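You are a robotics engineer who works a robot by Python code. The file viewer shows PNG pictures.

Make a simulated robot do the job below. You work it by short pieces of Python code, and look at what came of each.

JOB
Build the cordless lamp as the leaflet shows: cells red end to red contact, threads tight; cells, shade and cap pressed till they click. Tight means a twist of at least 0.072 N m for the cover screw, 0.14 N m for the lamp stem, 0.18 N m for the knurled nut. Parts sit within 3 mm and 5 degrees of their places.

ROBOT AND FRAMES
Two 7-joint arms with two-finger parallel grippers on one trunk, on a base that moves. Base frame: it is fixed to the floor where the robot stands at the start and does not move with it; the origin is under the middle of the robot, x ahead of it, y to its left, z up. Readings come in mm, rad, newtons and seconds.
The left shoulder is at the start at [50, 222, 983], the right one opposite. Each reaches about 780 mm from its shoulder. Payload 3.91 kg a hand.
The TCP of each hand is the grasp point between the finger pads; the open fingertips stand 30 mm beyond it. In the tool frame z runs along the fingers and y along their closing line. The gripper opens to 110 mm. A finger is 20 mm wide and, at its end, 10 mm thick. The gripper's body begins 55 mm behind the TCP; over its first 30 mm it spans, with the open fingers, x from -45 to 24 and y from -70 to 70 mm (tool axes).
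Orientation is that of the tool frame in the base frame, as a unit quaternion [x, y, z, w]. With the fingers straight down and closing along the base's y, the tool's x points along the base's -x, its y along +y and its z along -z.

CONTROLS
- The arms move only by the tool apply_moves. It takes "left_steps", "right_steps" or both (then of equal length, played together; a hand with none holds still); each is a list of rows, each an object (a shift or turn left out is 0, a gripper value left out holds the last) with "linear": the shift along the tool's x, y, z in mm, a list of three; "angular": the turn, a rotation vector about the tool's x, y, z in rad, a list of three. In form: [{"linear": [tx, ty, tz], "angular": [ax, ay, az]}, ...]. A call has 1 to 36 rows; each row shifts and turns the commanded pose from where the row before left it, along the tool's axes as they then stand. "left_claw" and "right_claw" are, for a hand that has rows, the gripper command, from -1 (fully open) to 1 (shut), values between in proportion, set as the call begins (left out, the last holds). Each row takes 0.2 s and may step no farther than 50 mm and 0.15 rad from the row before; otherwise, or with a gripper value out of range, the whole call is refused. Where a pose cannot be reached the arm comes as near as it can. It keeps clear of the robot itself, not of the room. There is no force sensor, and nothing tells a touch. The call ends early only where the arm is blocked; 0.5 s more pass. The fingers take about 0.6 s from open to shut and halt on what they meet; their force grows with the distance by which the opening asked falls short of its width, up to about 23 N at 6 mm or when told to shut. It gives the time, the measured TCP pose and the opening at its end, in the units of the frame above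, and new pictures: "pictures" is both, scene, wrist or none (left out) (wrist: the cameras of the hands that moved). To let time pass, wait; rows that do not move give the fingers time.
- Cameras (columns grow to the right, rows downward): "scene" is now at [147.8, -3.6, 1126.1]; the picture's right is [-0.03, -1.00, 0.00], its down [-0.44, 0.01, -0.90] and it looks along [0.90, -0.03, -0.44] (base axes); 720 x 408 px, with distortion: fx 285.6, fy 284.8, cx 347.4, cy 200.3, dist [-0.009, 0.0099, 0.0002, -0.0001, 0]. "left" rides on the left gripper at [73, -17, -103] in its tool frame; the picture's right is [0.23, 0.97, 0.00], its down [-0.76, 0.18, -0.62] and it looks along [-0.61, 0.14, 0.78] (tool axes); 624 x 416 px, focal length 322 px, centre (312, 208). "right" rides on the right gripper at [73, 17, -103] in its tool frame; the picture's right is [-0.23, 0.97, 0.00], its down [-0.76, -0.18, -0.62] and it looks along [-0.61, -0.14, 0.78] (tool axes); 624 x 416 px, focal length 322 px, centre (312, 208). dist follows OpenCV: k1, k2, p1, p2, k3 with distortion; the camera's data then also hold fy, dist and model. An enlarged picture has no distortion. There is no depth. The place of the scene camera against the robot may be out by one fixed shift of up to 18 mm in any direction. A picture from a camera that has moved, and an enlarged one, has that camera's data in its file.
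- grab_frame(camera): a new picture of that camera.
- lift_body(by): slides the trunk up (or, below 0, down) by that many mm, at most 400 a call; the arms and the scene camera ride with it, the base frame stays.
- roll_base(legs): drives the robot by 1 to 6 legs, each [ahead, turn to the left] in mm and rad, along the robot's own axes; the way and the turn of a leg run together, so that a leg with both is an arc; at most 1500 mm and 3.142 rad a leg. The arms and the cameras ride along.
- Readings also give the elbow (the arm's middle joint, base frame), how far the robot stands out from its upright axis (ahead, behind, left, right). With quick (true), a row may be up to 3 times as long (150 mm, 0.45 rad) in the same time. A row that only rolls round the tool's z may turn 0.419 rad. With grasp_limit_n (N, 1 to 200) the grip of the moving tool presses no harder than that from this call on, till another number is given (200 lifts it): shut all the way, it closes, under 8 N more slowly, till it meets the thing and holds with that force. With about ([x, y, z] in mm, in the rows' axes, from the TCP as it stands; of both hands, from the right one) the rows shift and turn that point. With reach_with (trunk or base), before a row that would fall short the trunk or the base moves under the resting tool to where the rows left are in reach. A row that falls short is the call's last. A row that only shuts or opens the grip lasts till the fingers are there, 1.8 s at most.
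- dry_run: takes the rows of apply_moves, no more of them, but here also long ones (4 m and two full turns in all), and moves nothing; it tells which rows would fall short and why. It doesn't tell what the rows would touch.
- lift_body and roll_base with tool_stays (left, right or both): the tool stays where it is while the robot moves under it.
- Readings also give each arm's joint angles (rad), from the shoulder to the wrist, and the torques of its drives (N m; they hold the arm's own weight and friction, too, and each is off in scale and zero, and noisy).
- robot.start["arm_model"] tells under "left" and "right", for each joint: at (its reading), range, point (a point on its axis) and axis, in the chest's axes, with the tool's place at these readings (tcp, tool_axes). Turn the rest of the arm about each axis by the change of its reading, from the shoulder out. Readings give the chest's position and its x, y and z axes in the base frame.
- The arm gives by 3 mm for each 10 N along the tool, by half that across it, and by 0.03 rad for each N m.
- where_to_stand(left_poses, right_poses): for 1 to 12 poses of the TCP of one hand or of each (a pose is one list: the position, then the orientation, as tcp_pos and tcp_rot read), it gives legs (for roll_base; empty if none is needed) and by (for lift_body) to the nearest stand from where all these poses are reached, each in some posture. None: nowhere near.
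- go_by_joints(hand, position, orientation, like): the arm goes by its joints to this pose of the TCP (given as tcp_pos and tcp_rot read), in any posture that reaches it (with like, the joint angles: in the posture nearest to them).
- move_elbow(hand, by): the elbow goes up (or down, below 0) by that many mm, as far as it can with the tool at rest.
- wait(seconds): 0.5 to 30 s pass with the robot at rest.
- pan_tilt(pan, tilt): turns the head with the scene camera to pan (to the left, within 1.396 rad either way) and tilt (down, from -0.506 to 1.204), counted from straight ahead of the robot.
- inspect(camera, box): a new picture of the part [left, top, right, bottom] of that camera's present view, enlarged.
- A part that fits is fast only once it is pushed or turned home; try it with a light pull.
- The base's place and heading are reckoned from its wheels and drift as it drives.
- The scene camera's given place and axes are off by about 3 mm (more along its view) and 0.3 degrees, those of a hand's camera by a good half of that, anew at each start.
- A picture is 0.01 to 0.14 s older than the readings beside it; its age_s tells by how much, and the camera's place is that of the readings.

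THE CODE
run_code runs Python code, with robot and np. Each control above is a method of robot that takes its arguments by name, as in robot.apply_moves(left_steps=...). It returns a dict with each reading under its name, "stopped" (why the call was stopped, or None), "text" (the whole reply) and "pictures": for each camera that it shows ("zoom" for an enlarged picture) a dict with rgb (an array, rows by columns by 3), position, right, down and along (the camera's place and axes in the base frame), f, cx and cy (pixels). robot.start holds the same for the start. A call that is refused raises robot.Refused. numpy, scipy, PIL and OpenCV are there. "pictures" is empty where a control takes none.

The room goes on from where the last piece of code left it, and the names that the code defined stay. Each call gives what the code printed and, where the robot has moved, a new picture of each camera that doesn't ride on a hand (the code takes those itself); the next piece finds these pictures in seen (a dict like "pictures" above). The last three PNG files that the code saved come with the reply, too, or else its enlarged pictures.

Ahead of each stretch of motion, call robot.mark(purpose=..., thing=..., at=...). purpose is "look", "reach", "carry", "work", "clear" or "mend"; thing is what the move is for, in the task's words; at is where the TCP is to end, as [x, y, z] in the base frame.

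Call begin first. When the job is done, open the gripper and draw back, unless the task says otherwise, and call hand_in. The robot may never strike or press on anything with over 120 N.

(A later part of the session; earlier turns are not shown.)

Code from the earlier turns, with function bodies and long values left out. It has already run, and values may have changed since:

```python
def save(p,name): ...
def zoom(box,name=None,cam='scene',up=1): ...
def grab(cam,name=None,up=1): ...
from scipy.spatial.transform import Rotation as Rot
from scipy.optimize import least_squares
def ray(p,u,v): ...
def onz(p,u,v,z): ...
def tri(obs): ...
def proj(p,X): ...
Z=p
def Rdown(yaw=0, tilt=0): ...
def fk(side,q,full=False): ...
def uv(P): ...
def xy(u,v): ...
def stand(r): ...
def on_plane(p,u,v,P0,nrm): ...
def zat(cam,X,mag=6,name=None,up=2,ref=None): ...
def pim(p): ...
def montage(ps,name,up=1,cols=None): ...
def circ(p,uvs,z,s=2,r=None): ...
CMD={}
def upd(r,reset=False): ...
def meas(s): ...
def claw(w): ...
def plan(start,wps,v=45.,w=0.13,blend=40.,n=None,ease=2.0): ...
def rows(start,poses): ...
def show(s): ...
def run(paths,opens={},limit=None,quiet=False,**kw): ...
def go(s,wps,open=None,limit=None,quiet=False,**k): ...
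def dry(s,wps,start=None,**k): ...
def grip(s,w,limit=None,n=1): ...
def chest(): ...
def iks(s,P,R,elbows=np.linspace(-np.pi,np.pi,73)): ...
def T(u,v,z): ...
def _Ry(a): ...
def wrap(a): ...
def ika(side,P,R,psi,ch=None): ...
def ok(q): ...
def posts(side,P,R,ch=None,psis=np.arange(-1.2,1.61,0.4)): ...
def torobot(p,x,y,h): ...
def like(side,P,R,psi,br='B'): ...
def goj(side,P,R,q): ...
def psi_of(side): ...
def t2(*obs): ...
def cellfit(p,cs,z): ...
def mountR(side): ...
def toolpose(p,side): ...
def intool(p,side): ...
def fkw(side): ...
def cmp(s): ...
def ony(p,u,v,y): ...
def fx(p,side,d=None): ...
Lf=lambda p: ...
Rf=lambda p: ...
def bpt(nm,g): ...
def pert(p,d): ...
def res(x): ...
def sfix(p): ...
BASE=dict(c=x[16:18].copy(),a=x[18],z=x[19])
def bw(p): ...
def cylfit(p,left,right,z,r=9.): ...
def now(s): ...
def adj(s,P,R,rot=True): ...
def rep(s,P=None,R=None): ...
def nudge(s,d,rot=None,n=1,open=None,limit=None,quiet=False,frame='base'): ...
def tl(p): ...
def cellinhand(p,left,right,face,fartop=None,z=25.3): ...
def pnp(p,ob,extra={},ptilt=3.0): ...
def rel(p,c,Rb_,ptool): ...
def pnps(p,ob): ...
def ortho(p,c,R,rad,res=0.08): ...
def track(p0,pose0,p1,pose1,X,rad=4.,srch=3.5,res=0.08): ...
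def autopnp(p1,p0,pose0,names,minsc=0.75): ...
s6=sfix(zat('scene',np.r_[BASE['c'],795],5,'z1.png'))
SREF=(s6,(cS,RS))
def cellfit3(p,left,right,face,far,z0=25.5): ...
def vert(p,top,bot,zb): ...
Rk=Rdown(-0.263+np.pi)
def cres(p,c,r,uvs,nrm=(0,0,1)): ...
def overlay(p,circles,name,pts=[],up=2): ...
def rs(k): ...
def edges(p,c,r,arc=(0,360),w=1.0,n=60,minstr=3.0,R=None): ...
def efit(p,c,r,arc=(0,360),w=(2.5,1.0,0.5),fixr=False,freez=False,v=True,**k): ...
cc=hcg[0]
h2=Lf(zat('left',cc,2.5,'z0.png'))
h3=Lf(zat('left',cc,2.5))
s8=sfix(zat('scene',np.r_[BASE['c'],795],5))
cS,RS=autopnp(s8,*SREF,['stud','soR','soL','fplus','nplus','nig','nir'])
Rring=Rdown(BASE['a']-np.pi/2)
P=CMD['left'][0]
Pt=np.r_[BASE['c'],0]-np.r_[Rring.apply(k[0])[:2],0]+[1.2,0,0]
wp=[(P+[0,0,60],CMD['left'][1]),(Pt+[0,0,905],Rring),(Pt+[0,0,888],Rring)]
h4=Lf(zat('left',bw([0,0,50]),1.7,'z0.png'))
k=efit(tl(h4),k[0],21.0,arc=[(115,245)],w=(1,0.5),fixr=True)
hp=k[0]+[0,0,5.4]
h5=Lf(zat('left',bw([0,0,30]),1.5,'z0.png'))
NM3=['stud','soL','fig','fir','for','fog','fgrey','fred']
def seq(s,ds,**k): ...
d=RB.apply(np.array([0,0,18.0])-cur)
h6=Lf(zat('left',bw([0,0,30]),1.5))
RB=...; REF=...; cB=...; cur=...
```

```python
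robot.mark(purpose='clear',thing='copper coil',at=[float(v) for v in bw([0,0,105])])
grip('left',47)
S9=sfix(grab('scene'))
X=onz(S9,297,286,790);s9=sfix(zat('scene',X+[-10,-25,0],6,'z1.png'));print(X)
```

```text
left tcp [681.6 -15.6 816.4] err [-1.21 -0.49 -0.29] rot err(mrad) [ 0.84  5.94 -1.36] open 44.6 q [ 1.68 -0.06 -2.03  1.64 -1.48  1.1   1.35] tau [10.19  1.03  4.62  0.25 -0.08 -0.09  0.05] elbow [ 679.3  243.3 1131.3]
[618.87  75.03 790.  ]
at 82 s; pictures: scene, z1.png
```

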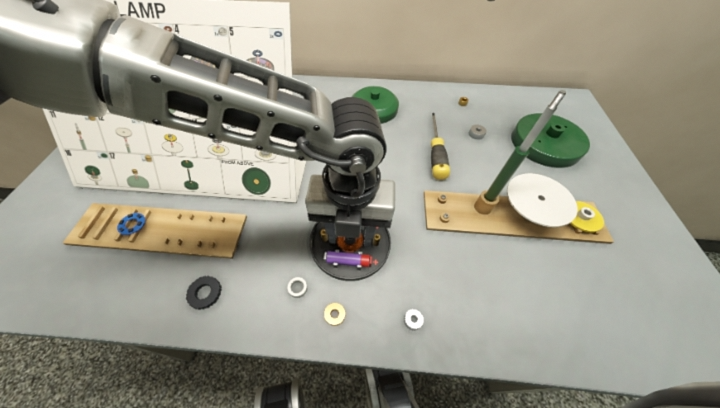

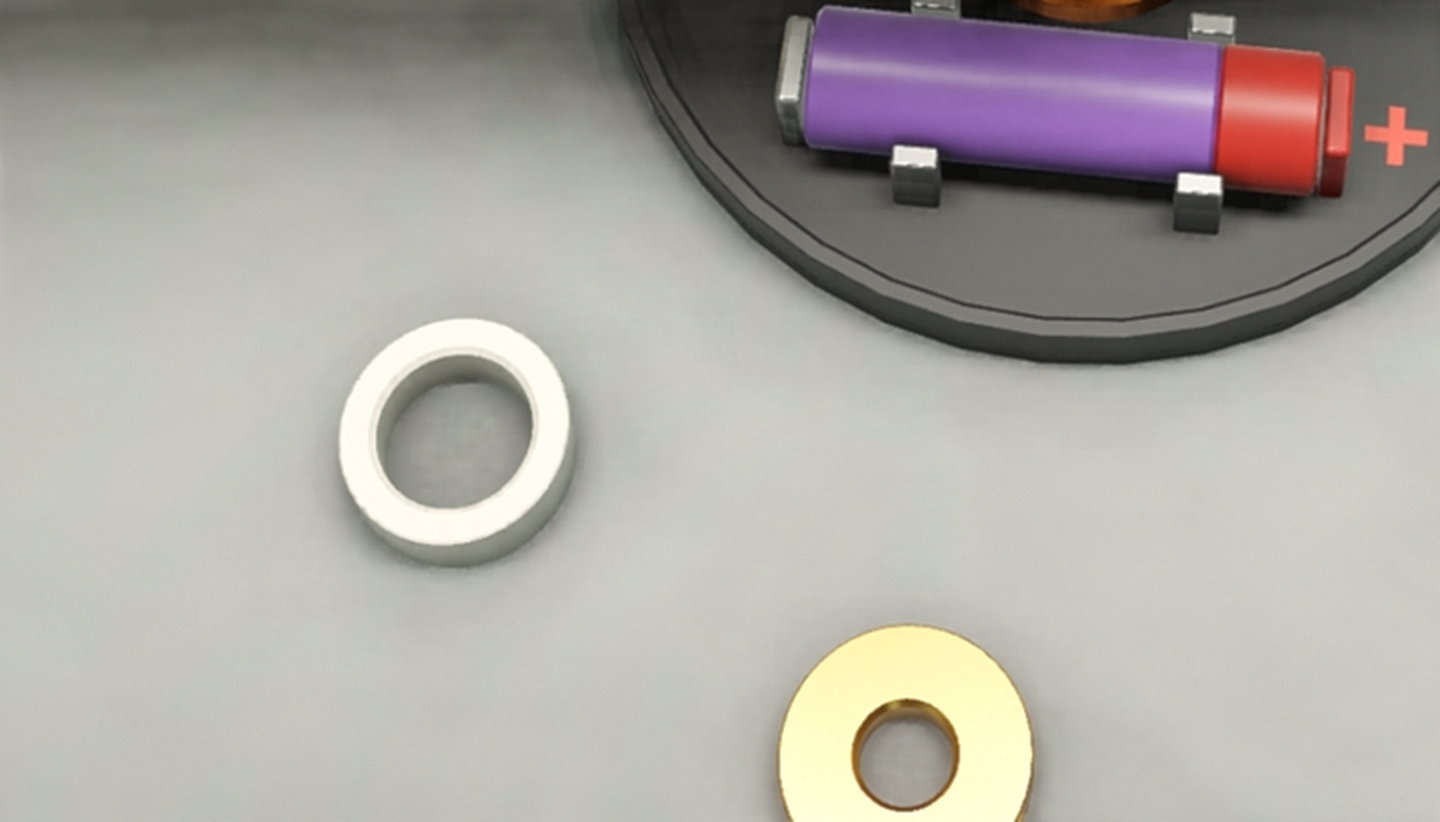

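```python
def ringh(p,ctop,r,h0,arc=(-60,60)):
    """height of a ring from the near side of its bottom edge"""
    h=h0
    for w in(1.5,0.6):
        E=edges(p,ctop-[0,0,h],r,arc,w);f=least_squares(lambda x:cres(p,ctop-[0,0,x[0]],r,E),[h],loss='cauchy');h=f.x[0]
    return h
wc,wr=efit(s9,onz(s9,455/2,432/2,790),14,w=(1.2,0.5));print(ringh(s9,wc,wr,10))
wi=efit(s9,wc,9.6,arc=(-80,80),w=(0.5,))
Zs=sfix(Z) if False else Z
zc=efit(Z,onz(Z,241/2,270/2,792),14,w=(1.5,0.6));print(ringh(Z,zc[0],zc[1],10))
robot.mark(purpose='reach',thing='white spacer ring',at=[float(v) for v in wc+[0,0,23]])
P,R=CMD['left'];Rring=R
wp=[(P+[0,0,72],R),(np.r_[wc[:2],885]+[1.2,0,0],R),(np.r_[wc[:2],845]+[1.2,0,0],R)]
r=go('left',wp,blend=25,v=40)
i1=Lf(zat('left',wc,2.5,'z0.png'))
k=efit(i1,wc,wr,w=(3,1,0.5));print(i1['tool'][0])
```

```text
efit [618.18  75.03 790.  ] r 13.908 n 60 inl 60 med 0.24
9.51027322773828
efit [617.95  74.96 790.  ] r 9.445 n 26 inl 26 med 0.15
efit [614.49  82.34 792.  ] r 14.057 n 60 inl 60 med 0.32
9.5970197043214
left tcp [618.8  74.1 842.8] err [-0.58 -0.93 -2.2 ] rot err(mrad) [-1.14  6.22 -1.36] open 47.2 q [ 1.82  0.2  -2.07  2.13 -1.59  1.07  1.57] tau [ 9.31  1.8   4.01  0.44  0.01 -0.01  0.01] elbow [ 671.1  319.9 1170.6]
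efit [618.07  76.7  790.  ] r 13.914 n 58 inl 43 med 0.67
[618.01  74.87 843.52]
at 84 s; pictures: scene, z0.png
```

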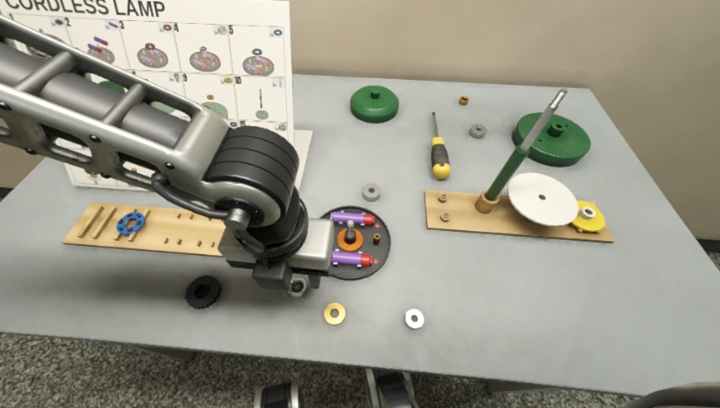

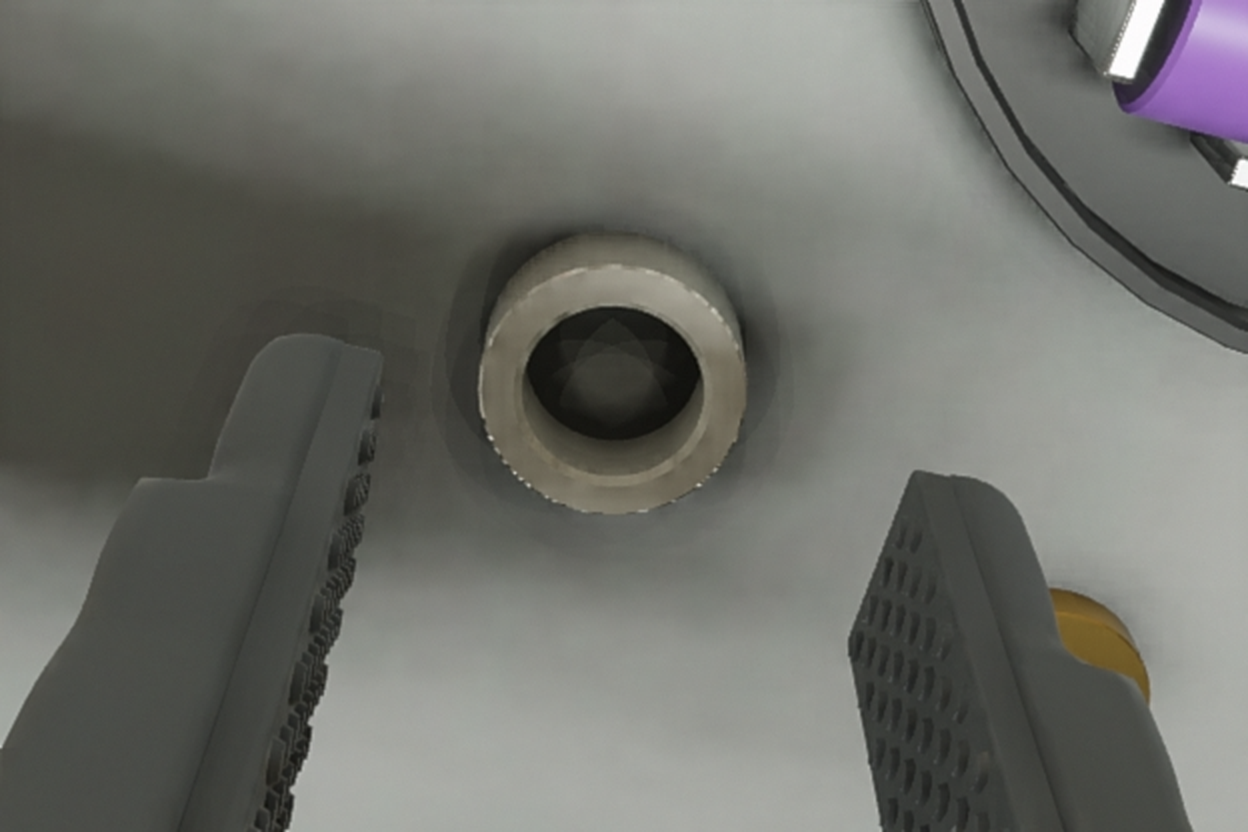

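```python
def totool(p,X): return p['tool'][1].inv().apply(np.array(X)-p['tool'][0])
P,R=i1['tool'];d=np.r_[k[0][:2],813.2]-P;print(d)
seq('left',[d*[0.6,0.6,0.15],d*[1,1,0.5],d*[1,1,0.85],d],opens={'left':38})
i2=Lf(zat('left',k[0],2.5))
kt=efit(tl(i2),totool(i2,k[0]),13.91,arc=(75,285),w=(3,1,0.5),freez=True)
if abs(kt[0][1])<2 and 21<kt[0][2]<26:
    grip('left',0)
    i3=Lf(zat('left',k[0],2.5))
    kt=efit(tl(i3),kt[0]*[1,0,1],13.91,arc=(115,245),w=(1,0.5),fixr=True)
    robot.mark(purpose='carry',thing='white spacer ring',at=[float(v) for v in bw([0,0,44])])
    P,R=CMD['left'];Pt=np.r_[679.8,-15.3,0]-np.r_[R.apply(kt[0])[:2],0]+[0.7,0.3,0]
    wp=[(np.r_[P[:2],885],R),(Pt+[0,0,890],R),(Pt+[0,0,846],R)]
    r=go('left',wp,blend=18,v=30)
    i4=Lf(zat('left',bw([0,0,30]),1.5,'z0.png'))
    cB,RB=autopnp(i4,h5,(np.array([678.89,-15.12,779.52]),Rot.from_rotvec([-0.0022,-0.00084,0])*Rot.from_euler('z',-1.8505)),NM3+['soR']);hp=kt[0]+[0,0,10];cur=rel(i4,cB,RB,hp);print(cur)
    s5=sfix(zat('scene',bw([0,0,30]),6,'z1.png'))
```

```text
[  0.06   1.84 -30.32]
left tcp [617.2  76.9 814.1] err [-2.25  0.03 -0.58] rot err(mrad) [ 0.84  5.94 -1.36] open 38.1 q [ 1.77  0.18 -2.14  2.11 -1.67  1.02  1.6 ] tau [ 8.86  0.93  3.75  1.18 -0.12 -0.11  0.1 ] elbow [ 674.5  316.3 1156.8]
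efit [ 0.3   0.49 23.88] r 13.91 n 35 inl 32 med 0.59
left tcp [617.   76.8 814.1] err [-2.45 -0.07 -0.58] rot err(mrad) [ 0.84  5.94 -1.36] open 26.8 q [ 1.77  0.18 -2.14  2.11 -1.67  1.02  1.6 ] tau [ 9.01  1.11  3.82  0.78 -0.07 -0.07  0.04] elbow [ 674.5  316.3 1156.8]
efit [ 0.42 -0.15 23.88] r 13.91 n 20 inl 17 med 0.41
left tcp [679.1 -15.1 845.9] err [-0.96 -0.07 -0.1 ] rot err(mrad) [-1.14  6.22 -1.36] open 26.8 q [ 1.75 -0.04 -1.99  1.68 -1.42  1.13  1.35] tau [10.53  2.08  4.64  0.17 -0.09 -0.14  0.04] elbow [ 675.3  249.3 1154.5]
['stud', 'fig', 'fir', 'for', 'fog', 'fgrey', 'fred', 'soR']
base [678.21 -15.36 779.36] ang -1.8456 tilt [-1.09 -0.34] res px [0.9 1.4 0.7 0.9 1.8 3.8 1.6 0.6]
[ 0.36 -0.01 32.39]
at 88 s; pictures: scene, z0.png, z1.png
```

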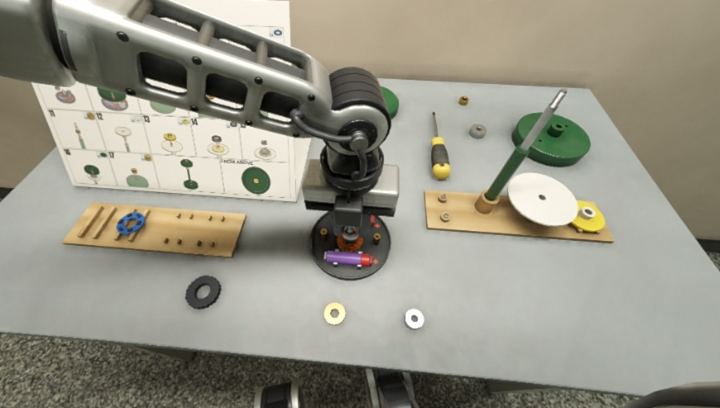

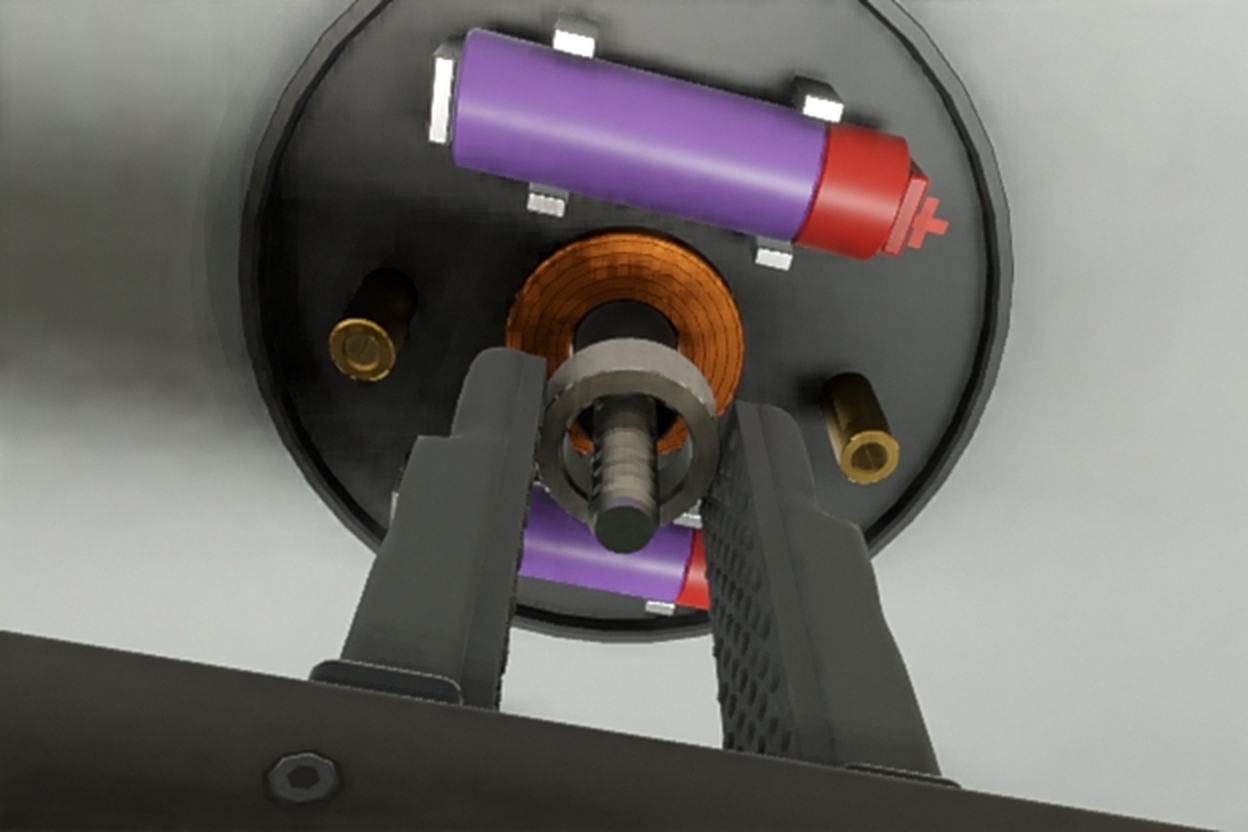

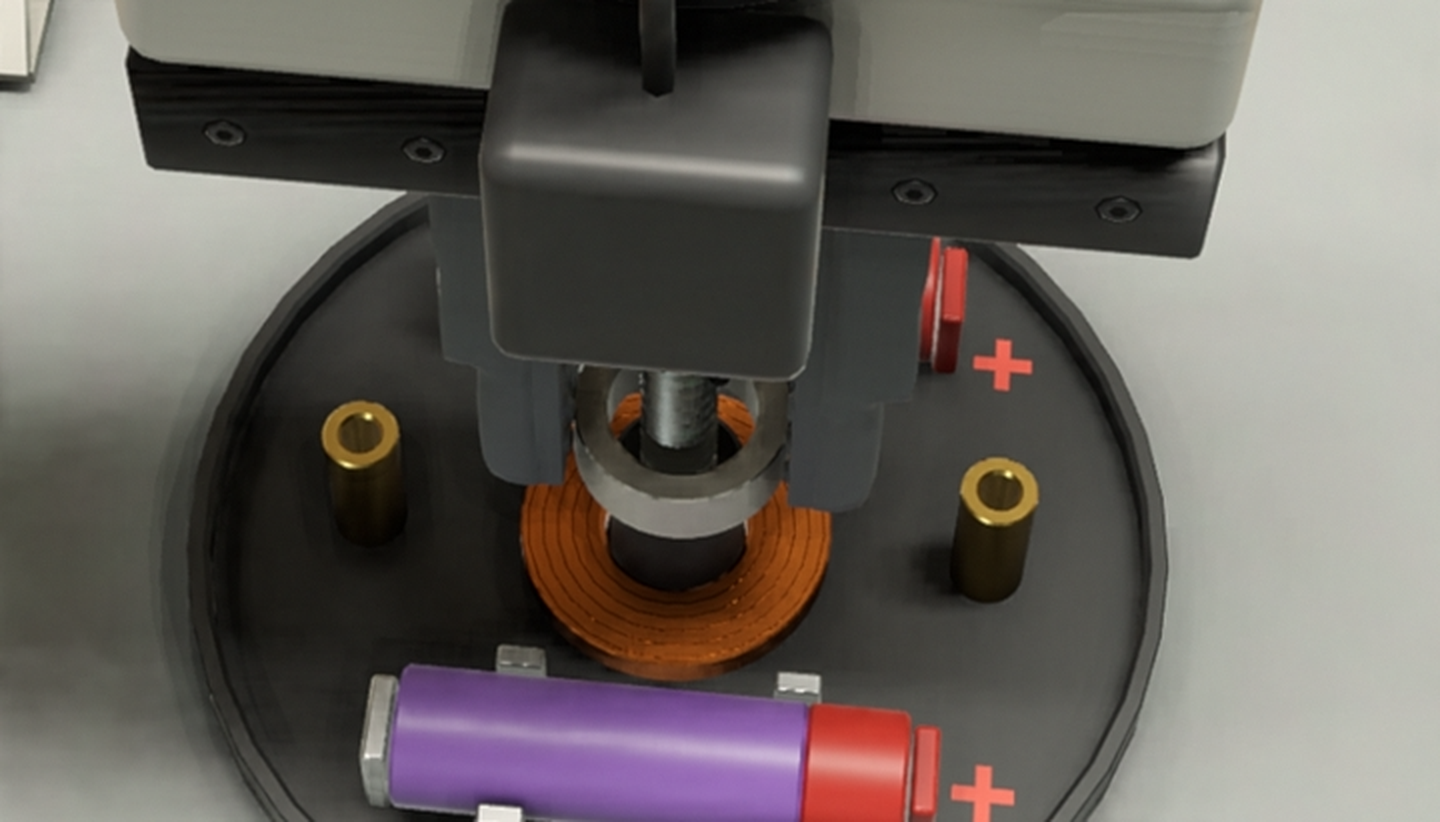

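```python
REF=(i4,(cB,RB));NM3=['stud','soL','soR','fig','fir','for','fog','fred']
d=RB.apply(np.array([-0.1,0.3,10.6])-cur)
seq('left',[d*[1,1,0.12],d*[1,1,0.3],d*[1,1,0.55],d*[1,1,0.85],d])
i5=Lf(zat('left',bw([0,0,20]),1.5,'z0.png'))
cB,RB=autopnp(i5,*REF,NM3);cur=rel(i5,cB,RB,hp);print(cur)
```

```text
left tcp [680.4 -13.9 823.2] err [-0.09  0.79 -1.01] rot err(mrad) [-1.14  6.22 -1.36] open 26.8 q [ 1.71 -0.06 -2.03  1.66 -1.46  1.1   1.36] tau [ 9.86  1.05  4.4   0.11 -0.14 -0.15  0.09] elbow [ 679.4  242.4 1142.8]
['stud', 'soL', 'soR', 'fig', 'fir', 'for', 'fog']
base [680.67 -14.86 777.83] ang -1.8446 tilt [-1.54  0.11] res px [1.  0.3 0.5 0.4 0.  0.2 0.2]
[-0.14 -0.07 10.05]
at 90 s; pictures: scene, z0.png
```

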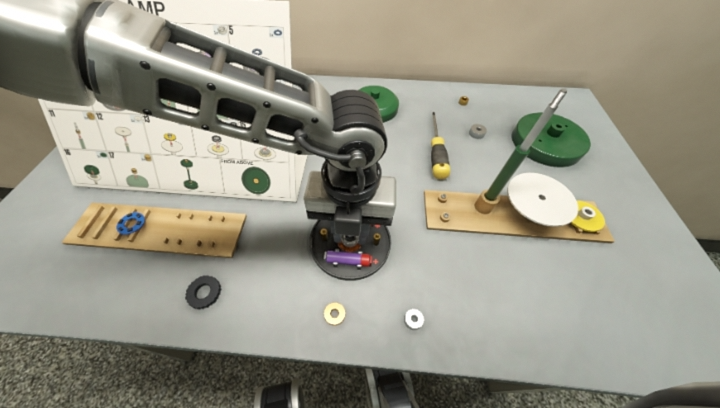

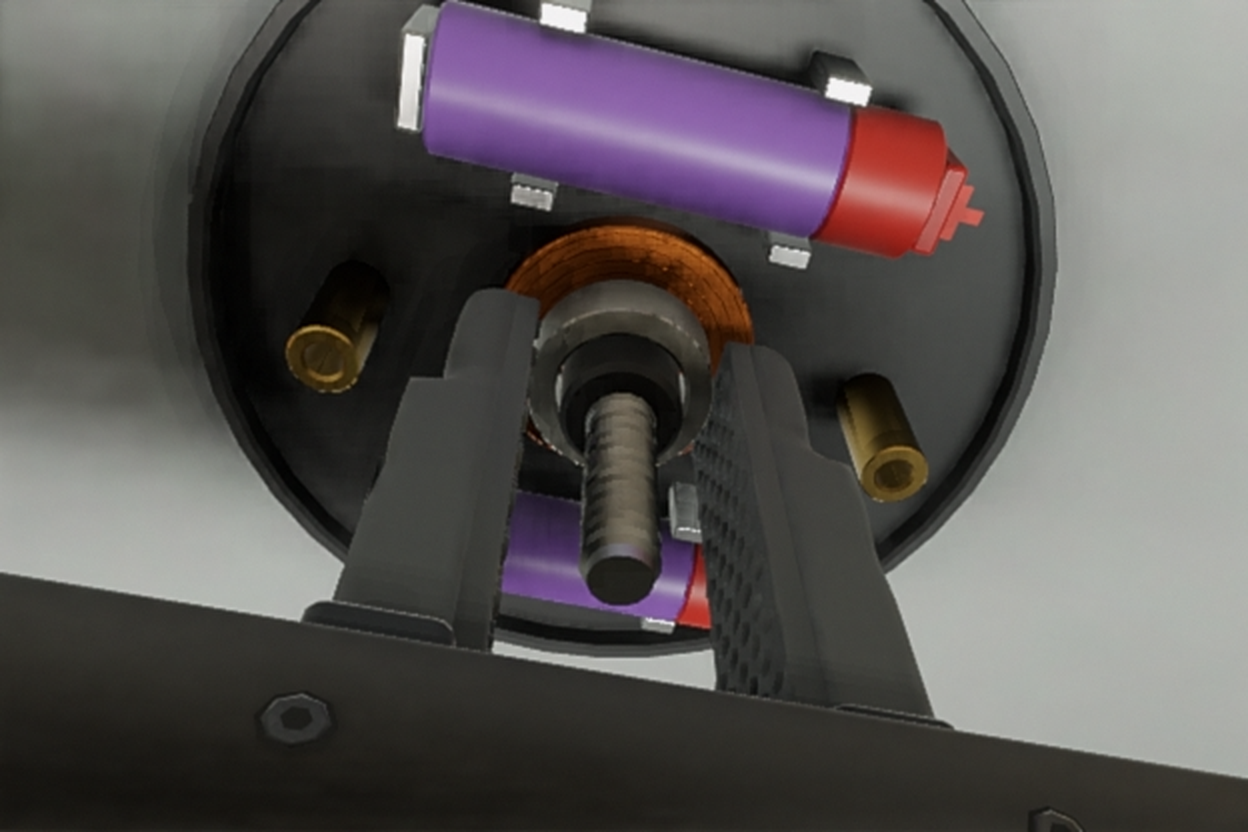

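```python
robot.mark(purpose='clear',thing='white spacer ring',at=[float(v) for v in bw([0,0,105])])
grip('left',46)
blue=np.array([768.3,336.6,796.])
robot.mark(purpose='reach',thing='blue circuit ring',at=[float(v) for v in blue+[0,0,27]])
P,R=CMD['left']
wp=[(P+[0,0,68],R),(blue+[2,0,95],Rk),(blue+[2,0,55],Rk)]
ps=plan(CMD['left'],wp,blend=25,v=42)
run({'left':ps},{'left':49})
j1=Lf(zat('left',blue,2.5,'z0.png'))
k=efit(j1,blue,21,arc=[(-70,70),(150,210)],w=(3,1,0.5));ki=efit(j1,k[0],9.65,w=(1,0.5));print(j1['tool'][0])
```

```text
left tcp [680.3 -13.9 823.1] err [-0.19  0.79 -1.11] rot err(mrad) [-1.14  6.22 -1.36] open 46.1 q [ 1.71 -0.06 -2.03  1.66 -1.46  1.1   1.36] tau [10.02  1.6   4.59  0.15 -0.07 -0.06  0.06] elbow [ 679.4  242.4 1142.8]
left tcp [768.1 336.2 849.5] err [-2.2 -0.4 -1.5] rot err(mrad) [ 4.23  1.46 -1.84] open 49.0 q [ 1.86  0.93 -2.19  1.8  -1.48  1.16  0.5 ] tau [ 9.37 -1.12  4.8  -0.1  -0.12 -0.18  0.05] elbow [ 564.9  505.3 1154.1]
efit [769.65 336.47 796.  ] r 21.226 n 33 inl 23 med 0.74
efit [769.57 336.38 796.  ] r 9.569 n 60 inl 52 med 0.43
[767.93 335.78 849.36]
at 93 s; pictures: scene, z0.png
```

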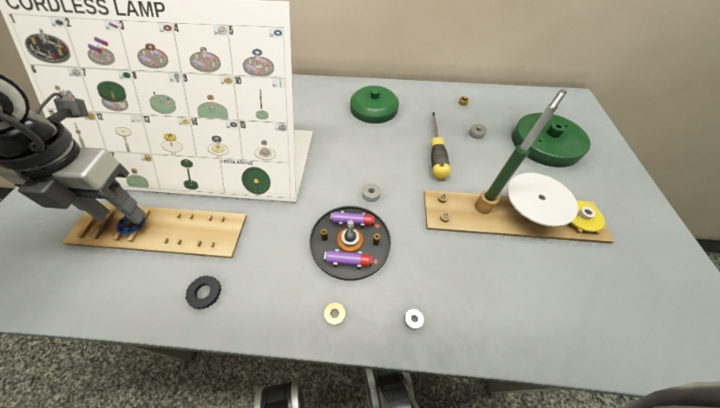

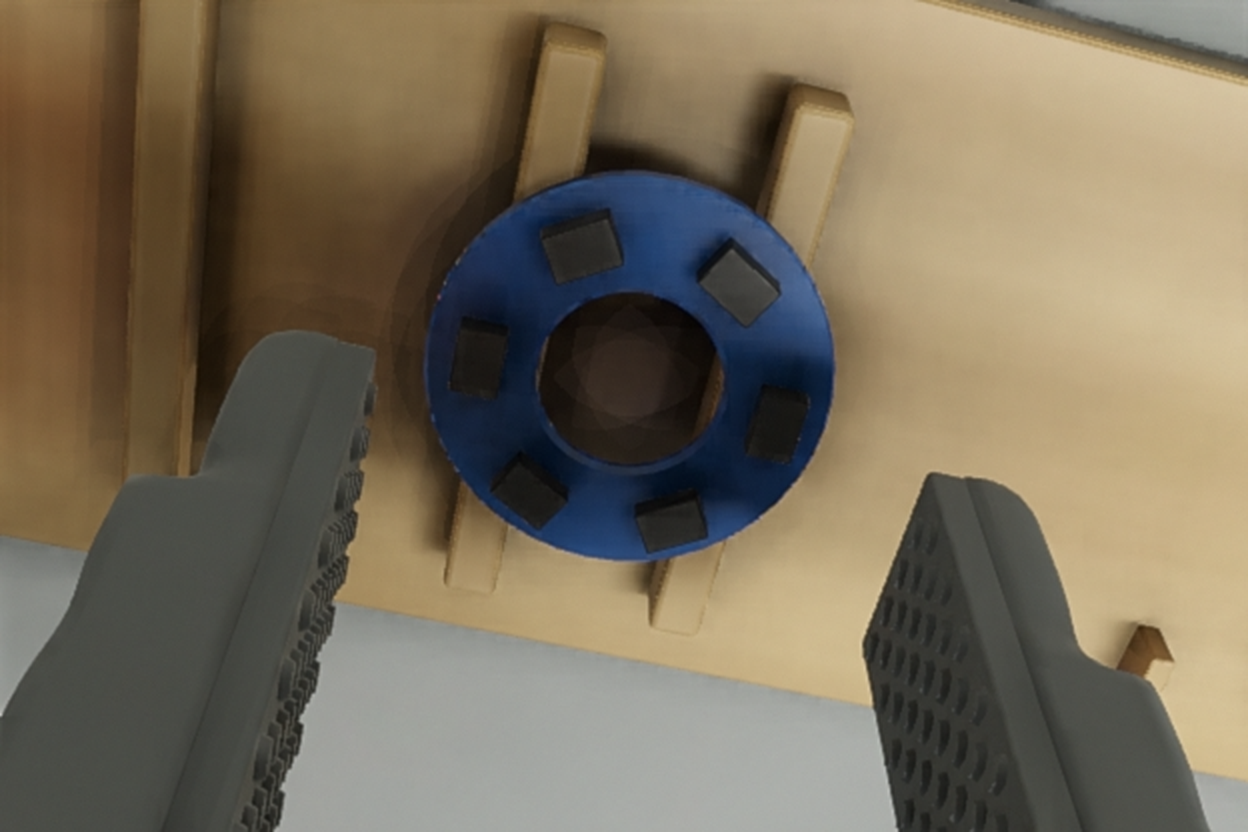

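```python
P,R=j1['tool'];d=np.r_[ki[0][:2],821.0]-P-[0.7,0,0];print(d)
seq('left',[d*[0.6,0.6,0.15],d*[1,1,0.5],d*[1,1,0.85],d])
j2=Lf(zat('left',ki[0],2.5))
kt=efit(tl(j2),totool(j2,ki[0]),21.0,arc=(85,275),w=(3,1,0.5),freez=True)
if abs(kt[0][1])<2 and 22<kt[0][2]<27.5 and abs(kt[0][0])<3:
    grip('left',0)
    j3=Lf(zat('left',ki[0],2.5))
    kt=efit(tl(j3),kt[0]*[1,0,1],21.0,arc=(115,245),w=(1,0.5),fixr=True)
    robot.mark(purpose='carry',thing='blue circuit ring',at=[float(v) for v in bw([0,0,46])])
    P,R=CMD['left'];Pt=np.r_[679.8,-15.3,0]-np.r_[Rring.apply(kt[0])[:2],0]+[0.7,0.3,0]
    wp=[(np.r_[P[:2],880],R),(Pt+[0,0,895],Rring),(Pt+[0,0,842],Rring)]
    r=go('left',wp,blend=25,v=40)
    j4=Lf(zat('left',bw([0,0,30]),1.5,'z0.png'))
    cB,RB=autopnp(j4,*REF,NM3);hp=kt[0]+[0,0,1.6];cur=rel(j4,cB,RB,hp);print(cur)
    kk=efit(tl(j4),kt[0],21.0,arc=[(115,160),(200,245),(-60,60)],w=(0.5,),fixr=True)
    s5=sfix(zat('scene',bw([0,0,30]),6,'z1.png'))
```

```text
[  0.94   0.6  -28.36]
left tcp [769.9 335.8 820.9] err [-1.34 -1.4  -1.74] rot err(mrad) [ 2.25  1.72 -1.84] open 49.0 q [ 1.74  0.92 -2.14  1.76 -1.54  1.13  0.51] tau [ 9.67 -0.38  4.48  0.48 -0.12 -0.14  0.1 ] elbow [ 569.6  505.6 1131.5]
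efit [-0.87 -0.85 23.75] r 21.0 n 31 inl 26 med 0.38
left tcp [771.  336.2 820.9] err [-0.24 -1.   -1.74] rot err(mrad) [ 4.23  1.46 -1.84] open 41.0 q [ 1.74  0.92 -2.14  1.76 -1.54  1.13  0.51] tau [ 9.34 -0.56  4.68  0.38 -0.1  -0.15  0.05] elbow [ 569.6  505.6 1131.5]
efit [-0.94  0.07 23.75] r 21.0 n 21 inl 19 med 0.34
left tcp [680.1 -14.5 839.1] err [-1.33  0.69 -2.9 ] rot err(mrad) [-1.98  0.28  4.86] open 41.0 q [ 1.7  -0.03 -1.96  1.68 -1.47  1.16  1.37] tau [ 9.78  1.87  4.66  0.08 -0.1  -0.12  0.03] elbow [ 679.9  252.1 1140.8]
['stud', 'soR', 'fig', 'fir', 'for', 'fog', 'fred']
base [679.87 -15.16 778.65] ang -1.8478 tilt [-0.65 -0.05] res px [0.6 0.4 0.2 0.3 0.2 0.3 0.3]
[ 0.17 -1.57 35.5 ]
efit [-0.73  0.17 23.75] r 21.0 n 27 inl 23 med 0.62
at 98 s; pictures: scene, z0.png, z1.png
```

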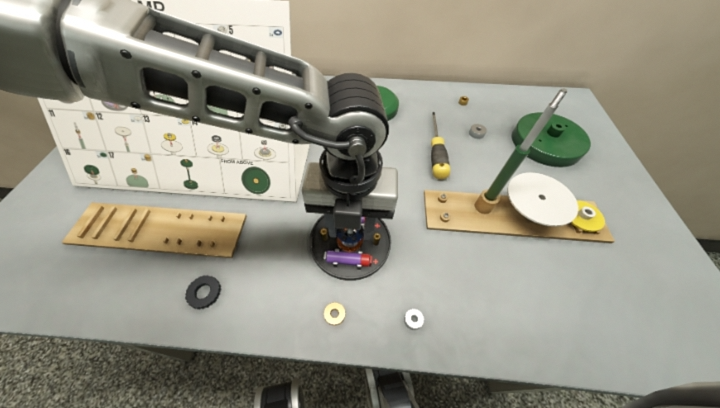

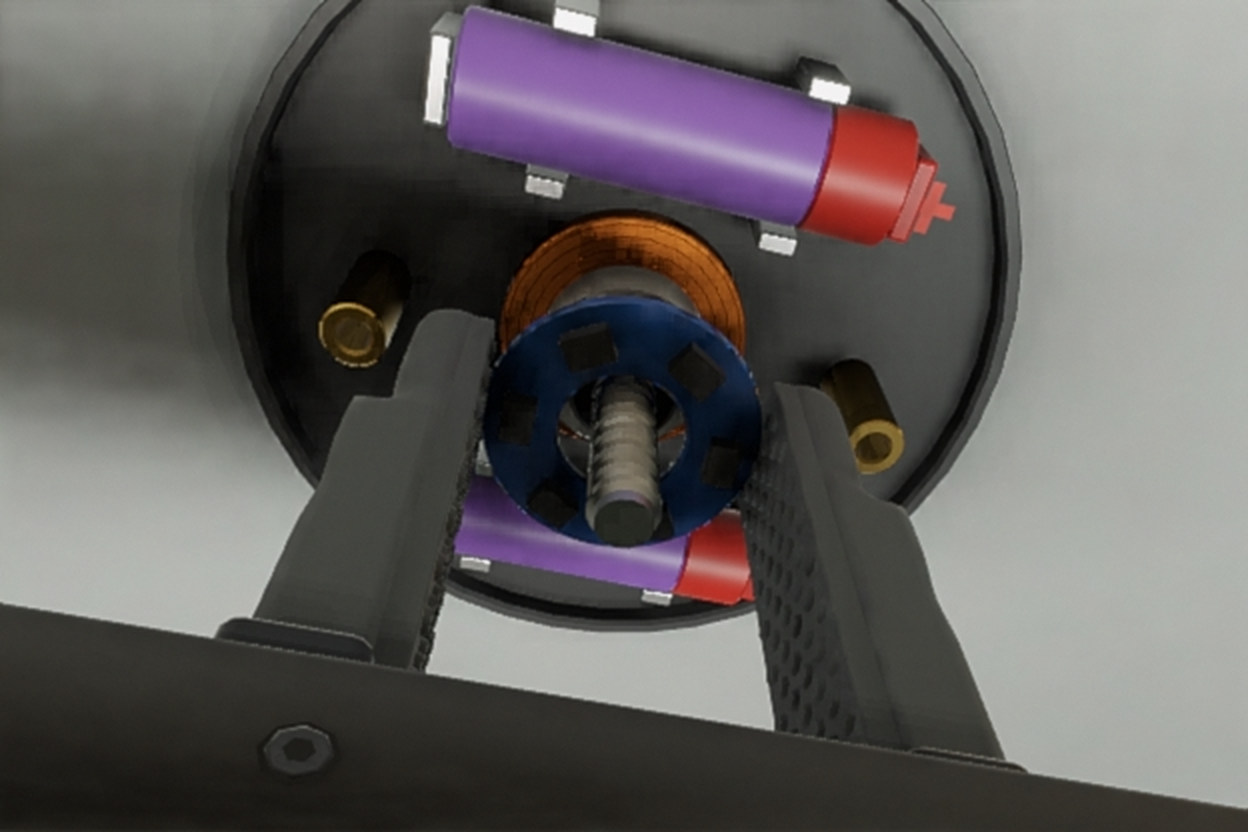

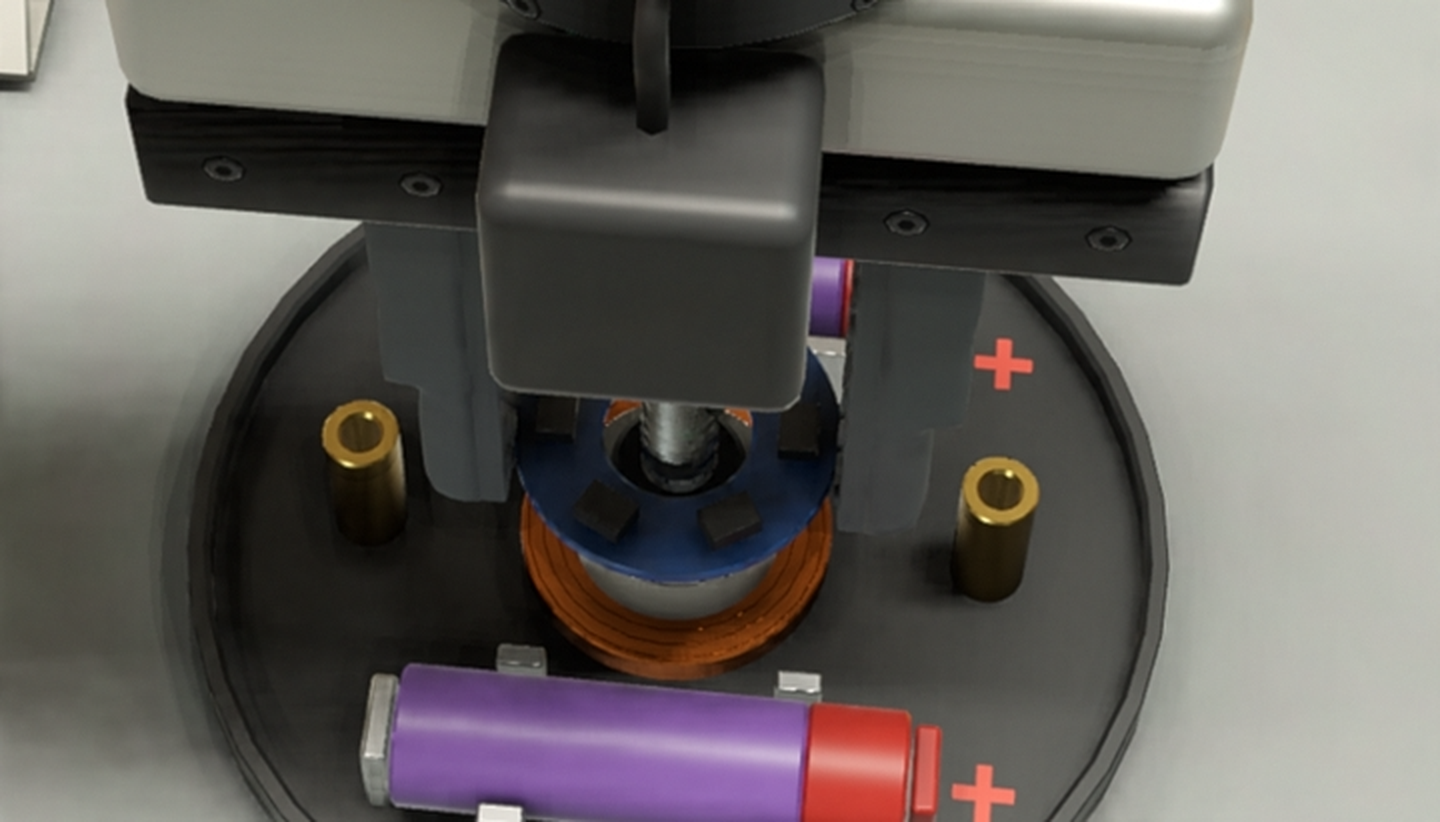

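```python
def inbase(p,c,R):
    q=dict(p);q['position']=R.inv().apply(p['position']-c)
    for k in('right','down','along'):q[k]=R.inv().apply(p[k])
    return q
NMS=['soR','soL','fplus','nplus','nig','nir','nred','ngrey']
cS,RS=autopnp(s5,*SREF,NMS);qs=inbase(s5,cS,RS);qh=inbase(j4,cB,RB)
c0=cur+[0,0,1.6]
ks=efit(qs,c0,21.0,arc=(-75,75),w=(1.5,0.5),fixr=True)
kh=rel(j4,cB,RB,kk[0]);print(kh)
X,e=tri([(qs,*proj(qs,ks[0])),(qh,*proj(qh,kh))]);print(X,e)
hp=totool(j4,cB+RB.apply(X-[0,0,1.6]));print(hp);cur=rel(j4,cB,RB,hp);REF=(j4,(cB,RB))
nudge('left',RB.apply(np.array([0,0.2,29.0])-cur),n=2)
j5=Lf(zat('left',bw([0,0,30]),1.5))
cB,RB=autopnp(j5,*REF,NM3);cur=rel(j5,cB,RB,hp);print(cur)
```

```text
['soR', 'fplus', 'nplus', 'nir']
base [680.58 -15.46 778.59] ang -1.8485 tilt [-0.15 -0.14] res px [0.2 0.1 0.5 0.4]
efit [-0.25 -1.39 37.1 ] r 21.0 n 24 inl 23 med 0.44
[ 0.26 -1.36 37.1 ]
[ 0.01 -1.39 37.14] [0.25, 0.25]
[-0.76 -0.09 25.31]
left tcp [680.8 -16.2 833.6] err [-2.16 -0.58 -1.86] rot err(mrad) [-1.7   2.26  4.86] open 41.0 q [ 1.69 -0.03 -1.97  1.67 -1.48  1.16  1.36] tau [10.15  1.69  4.64  0.44 -0.14 -0.17  0.11] elbow [ 680.   251.7 1135.7]
['soL', 'soR', 'fig', 'fir', 'for', 'fred']
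base [679.17 -15.34 778.79] ang -1.8491 tilt [-0.17  0.23] res px [0.5 0.8 0.  0.3 0.5 0.4]
[ 0.38 -0.08 28.98]
at 99 s; pictures: scene, 328_zoom.png
```

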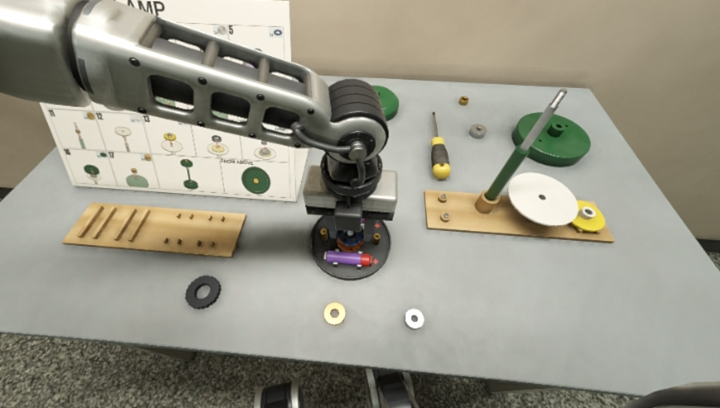

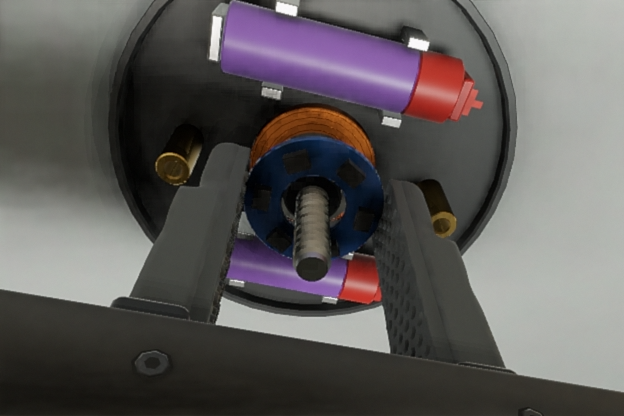

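```python
REF=(j5,(cB,RB))
d=RB.apply(np.array([0,0.2,20.4])-cur)
seq('left',[d*[1,1,0.15],d*[1,1,0.55],d])
j6=Lf(zat('left',bw([0,0,25]),1.5,'z0.png'))
cB,RB=autopnp(j6,*REF,NM3);cur=rel(j6,cB,RB,hp);print(cur)
kk=efit(tl(j6),kk[0],21.0,arc=[(115,160),(200,245),(-60,60)],w=(0.5,),fixr=True)
if cur[2]<21.3:
    robot.mark(purpose='clear',thing='blue circuit ring',at=[float(v) for v in bw([0,0,105])])
    grip('left',47)
S9=sfix(grab('scene'));X=onz(S9,478,131,792);print(X)
s10=sfix(zat('scene',X,6,'z1.png'))
w1e=efit(sfix(s6),onz(s6,908/2,-25/2,792),14,arc=(-80,80),w=(3,1,0.5))
```

```text
left tcp [682.  -14.6 824.8] err [-1.33  0.73 -2.08] rot err(mrad) [-1.7   2.26  4.86] open 41.0 q [ 1.67 -0.04 -1.98  1.66 -1.49  1.15  1.36] tau [10.14  1.21  4.59 -0.44 -0.32 -0.19  0.  ] elbow [ 675.4  248.6 1133.4]
['stud', 'soL', 'fig', 'fir', 'for', 'fred']
base [680.22 -14.56 779.98] ang -1.8483 tilt [-0.12 -0.04] res px [0.1 0.2 0.2 0.4 0.2 0.6]
[ 0.12  0.49 20.77]
efit [-0.73  0.15 23.75] r 21.0 n 28 inl 17 med 0.93
left tcp [682.2 -14.7 824.8] err [-1.13  0.63 -2.08] rot err(mrad) [-1.42  4.24  4.86] open 47.0 q [ 1.67 -0.04 -1.98  1.66 -1.49  1.15  1.36] tau [10.35  1.59  4.66  0.34 -0.09 -0.09  0.09] elbow [ 675.4  248.6 1133.4]
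[ 884.79 -329.74  792.  ]
efit [769.45 -70.81 792.  ] r 16.092 n 20 inl 19 med 0.24
at 101 s; pictures: scene, z0.png, z1.png
```

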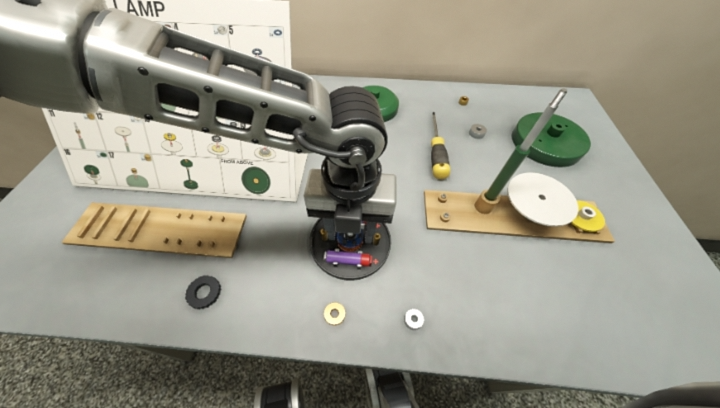

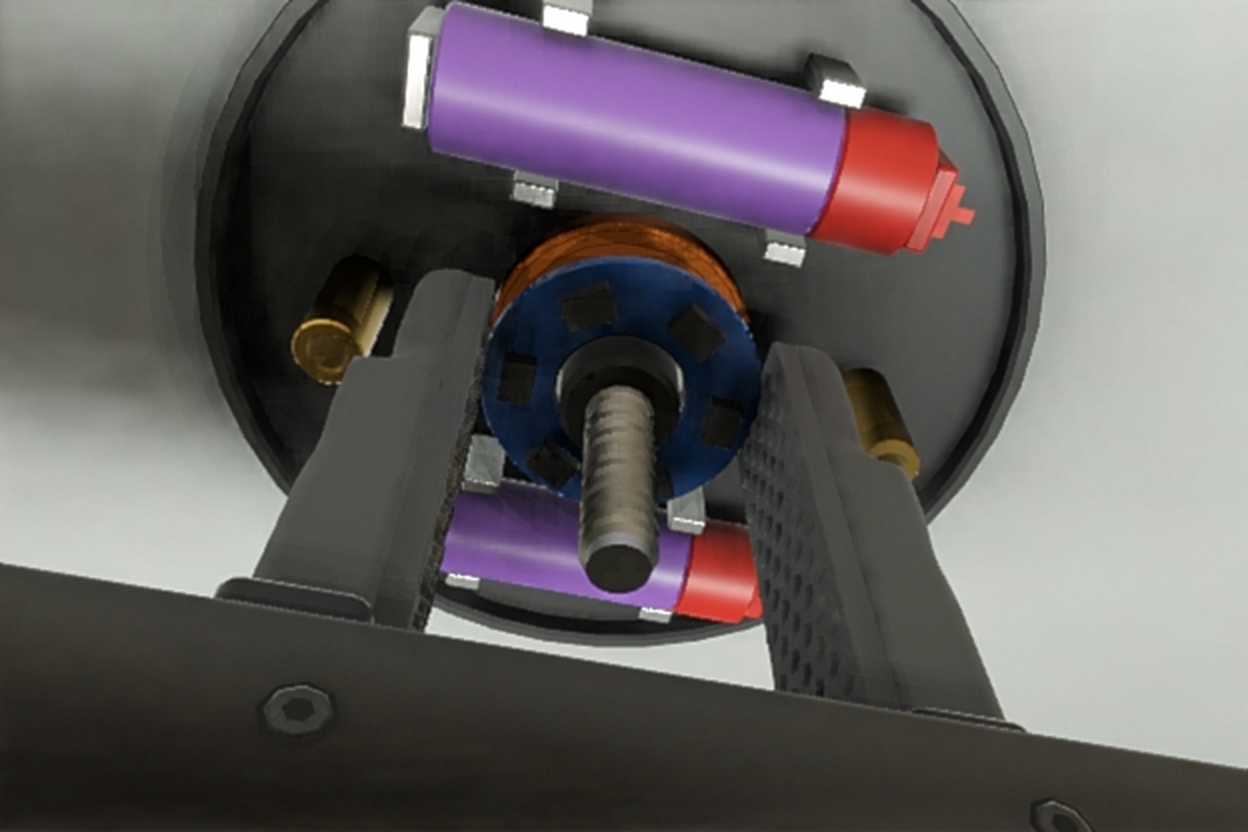

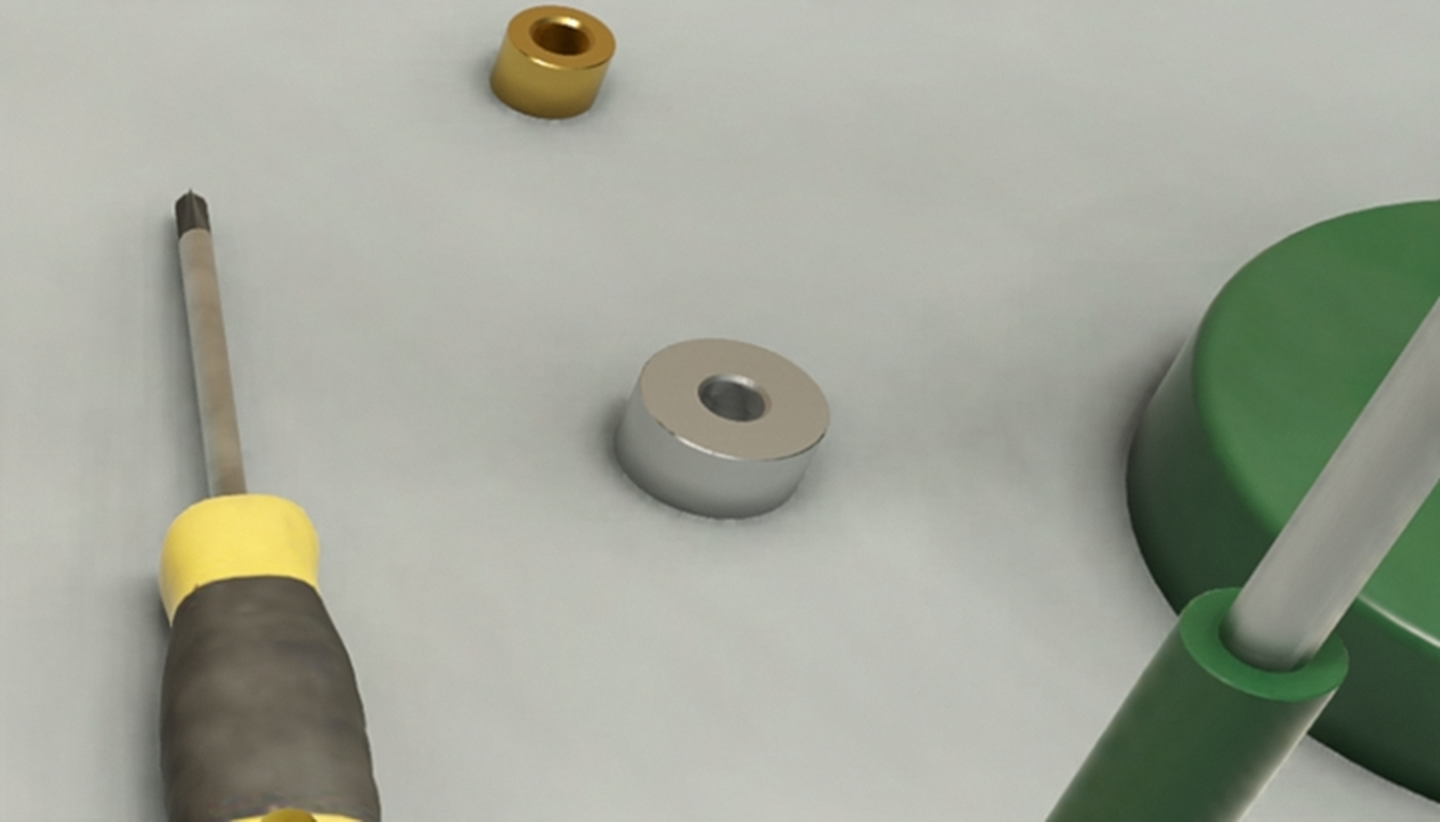

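```python
w2c,w2r=efit(s10,onz(s10,733/2,398/2,794),16,w=(1.2,0.5));wh=ringh(s10,w2c,w2r,14);print('h',wh);efit(s10,w2c,5.7,w=(1,0.5))
col=efit(s10,onz(s10,560/2,37/2,794),11,w=(1.2,0.5));print('collar h',ringh(s10,col[0],col[1],14));efit(s10,col[0],6.3,w=(1,0.5))
st1=sfix(zat('scene',T(265,-66,1005),6));st2=sfix(zat('scene',T(265,-66,810),6));montage([st1,st2],'z0.png')
Rg_=Rf(grab('right','z1.png',2))
```

```text
efit [ 888.86 -332.87  794.  ] r 16.519 n 51 inl 45 med 0.28
h 13.277012567435793
efit [ 888.4  -332.56  794.  ] r 5.465 n 52 inl 49 med 0.37
efit [ 994.47 -346.44  794.  ] r 10.435 n 55 inl 54 med 0.42
collar h 13.000581821909563
efit [ 994.04 -346.23  794.  ] r 5.327 n 51 inl 48 med 0.37
at 101 s; pictures: z0.png, z1.png
```

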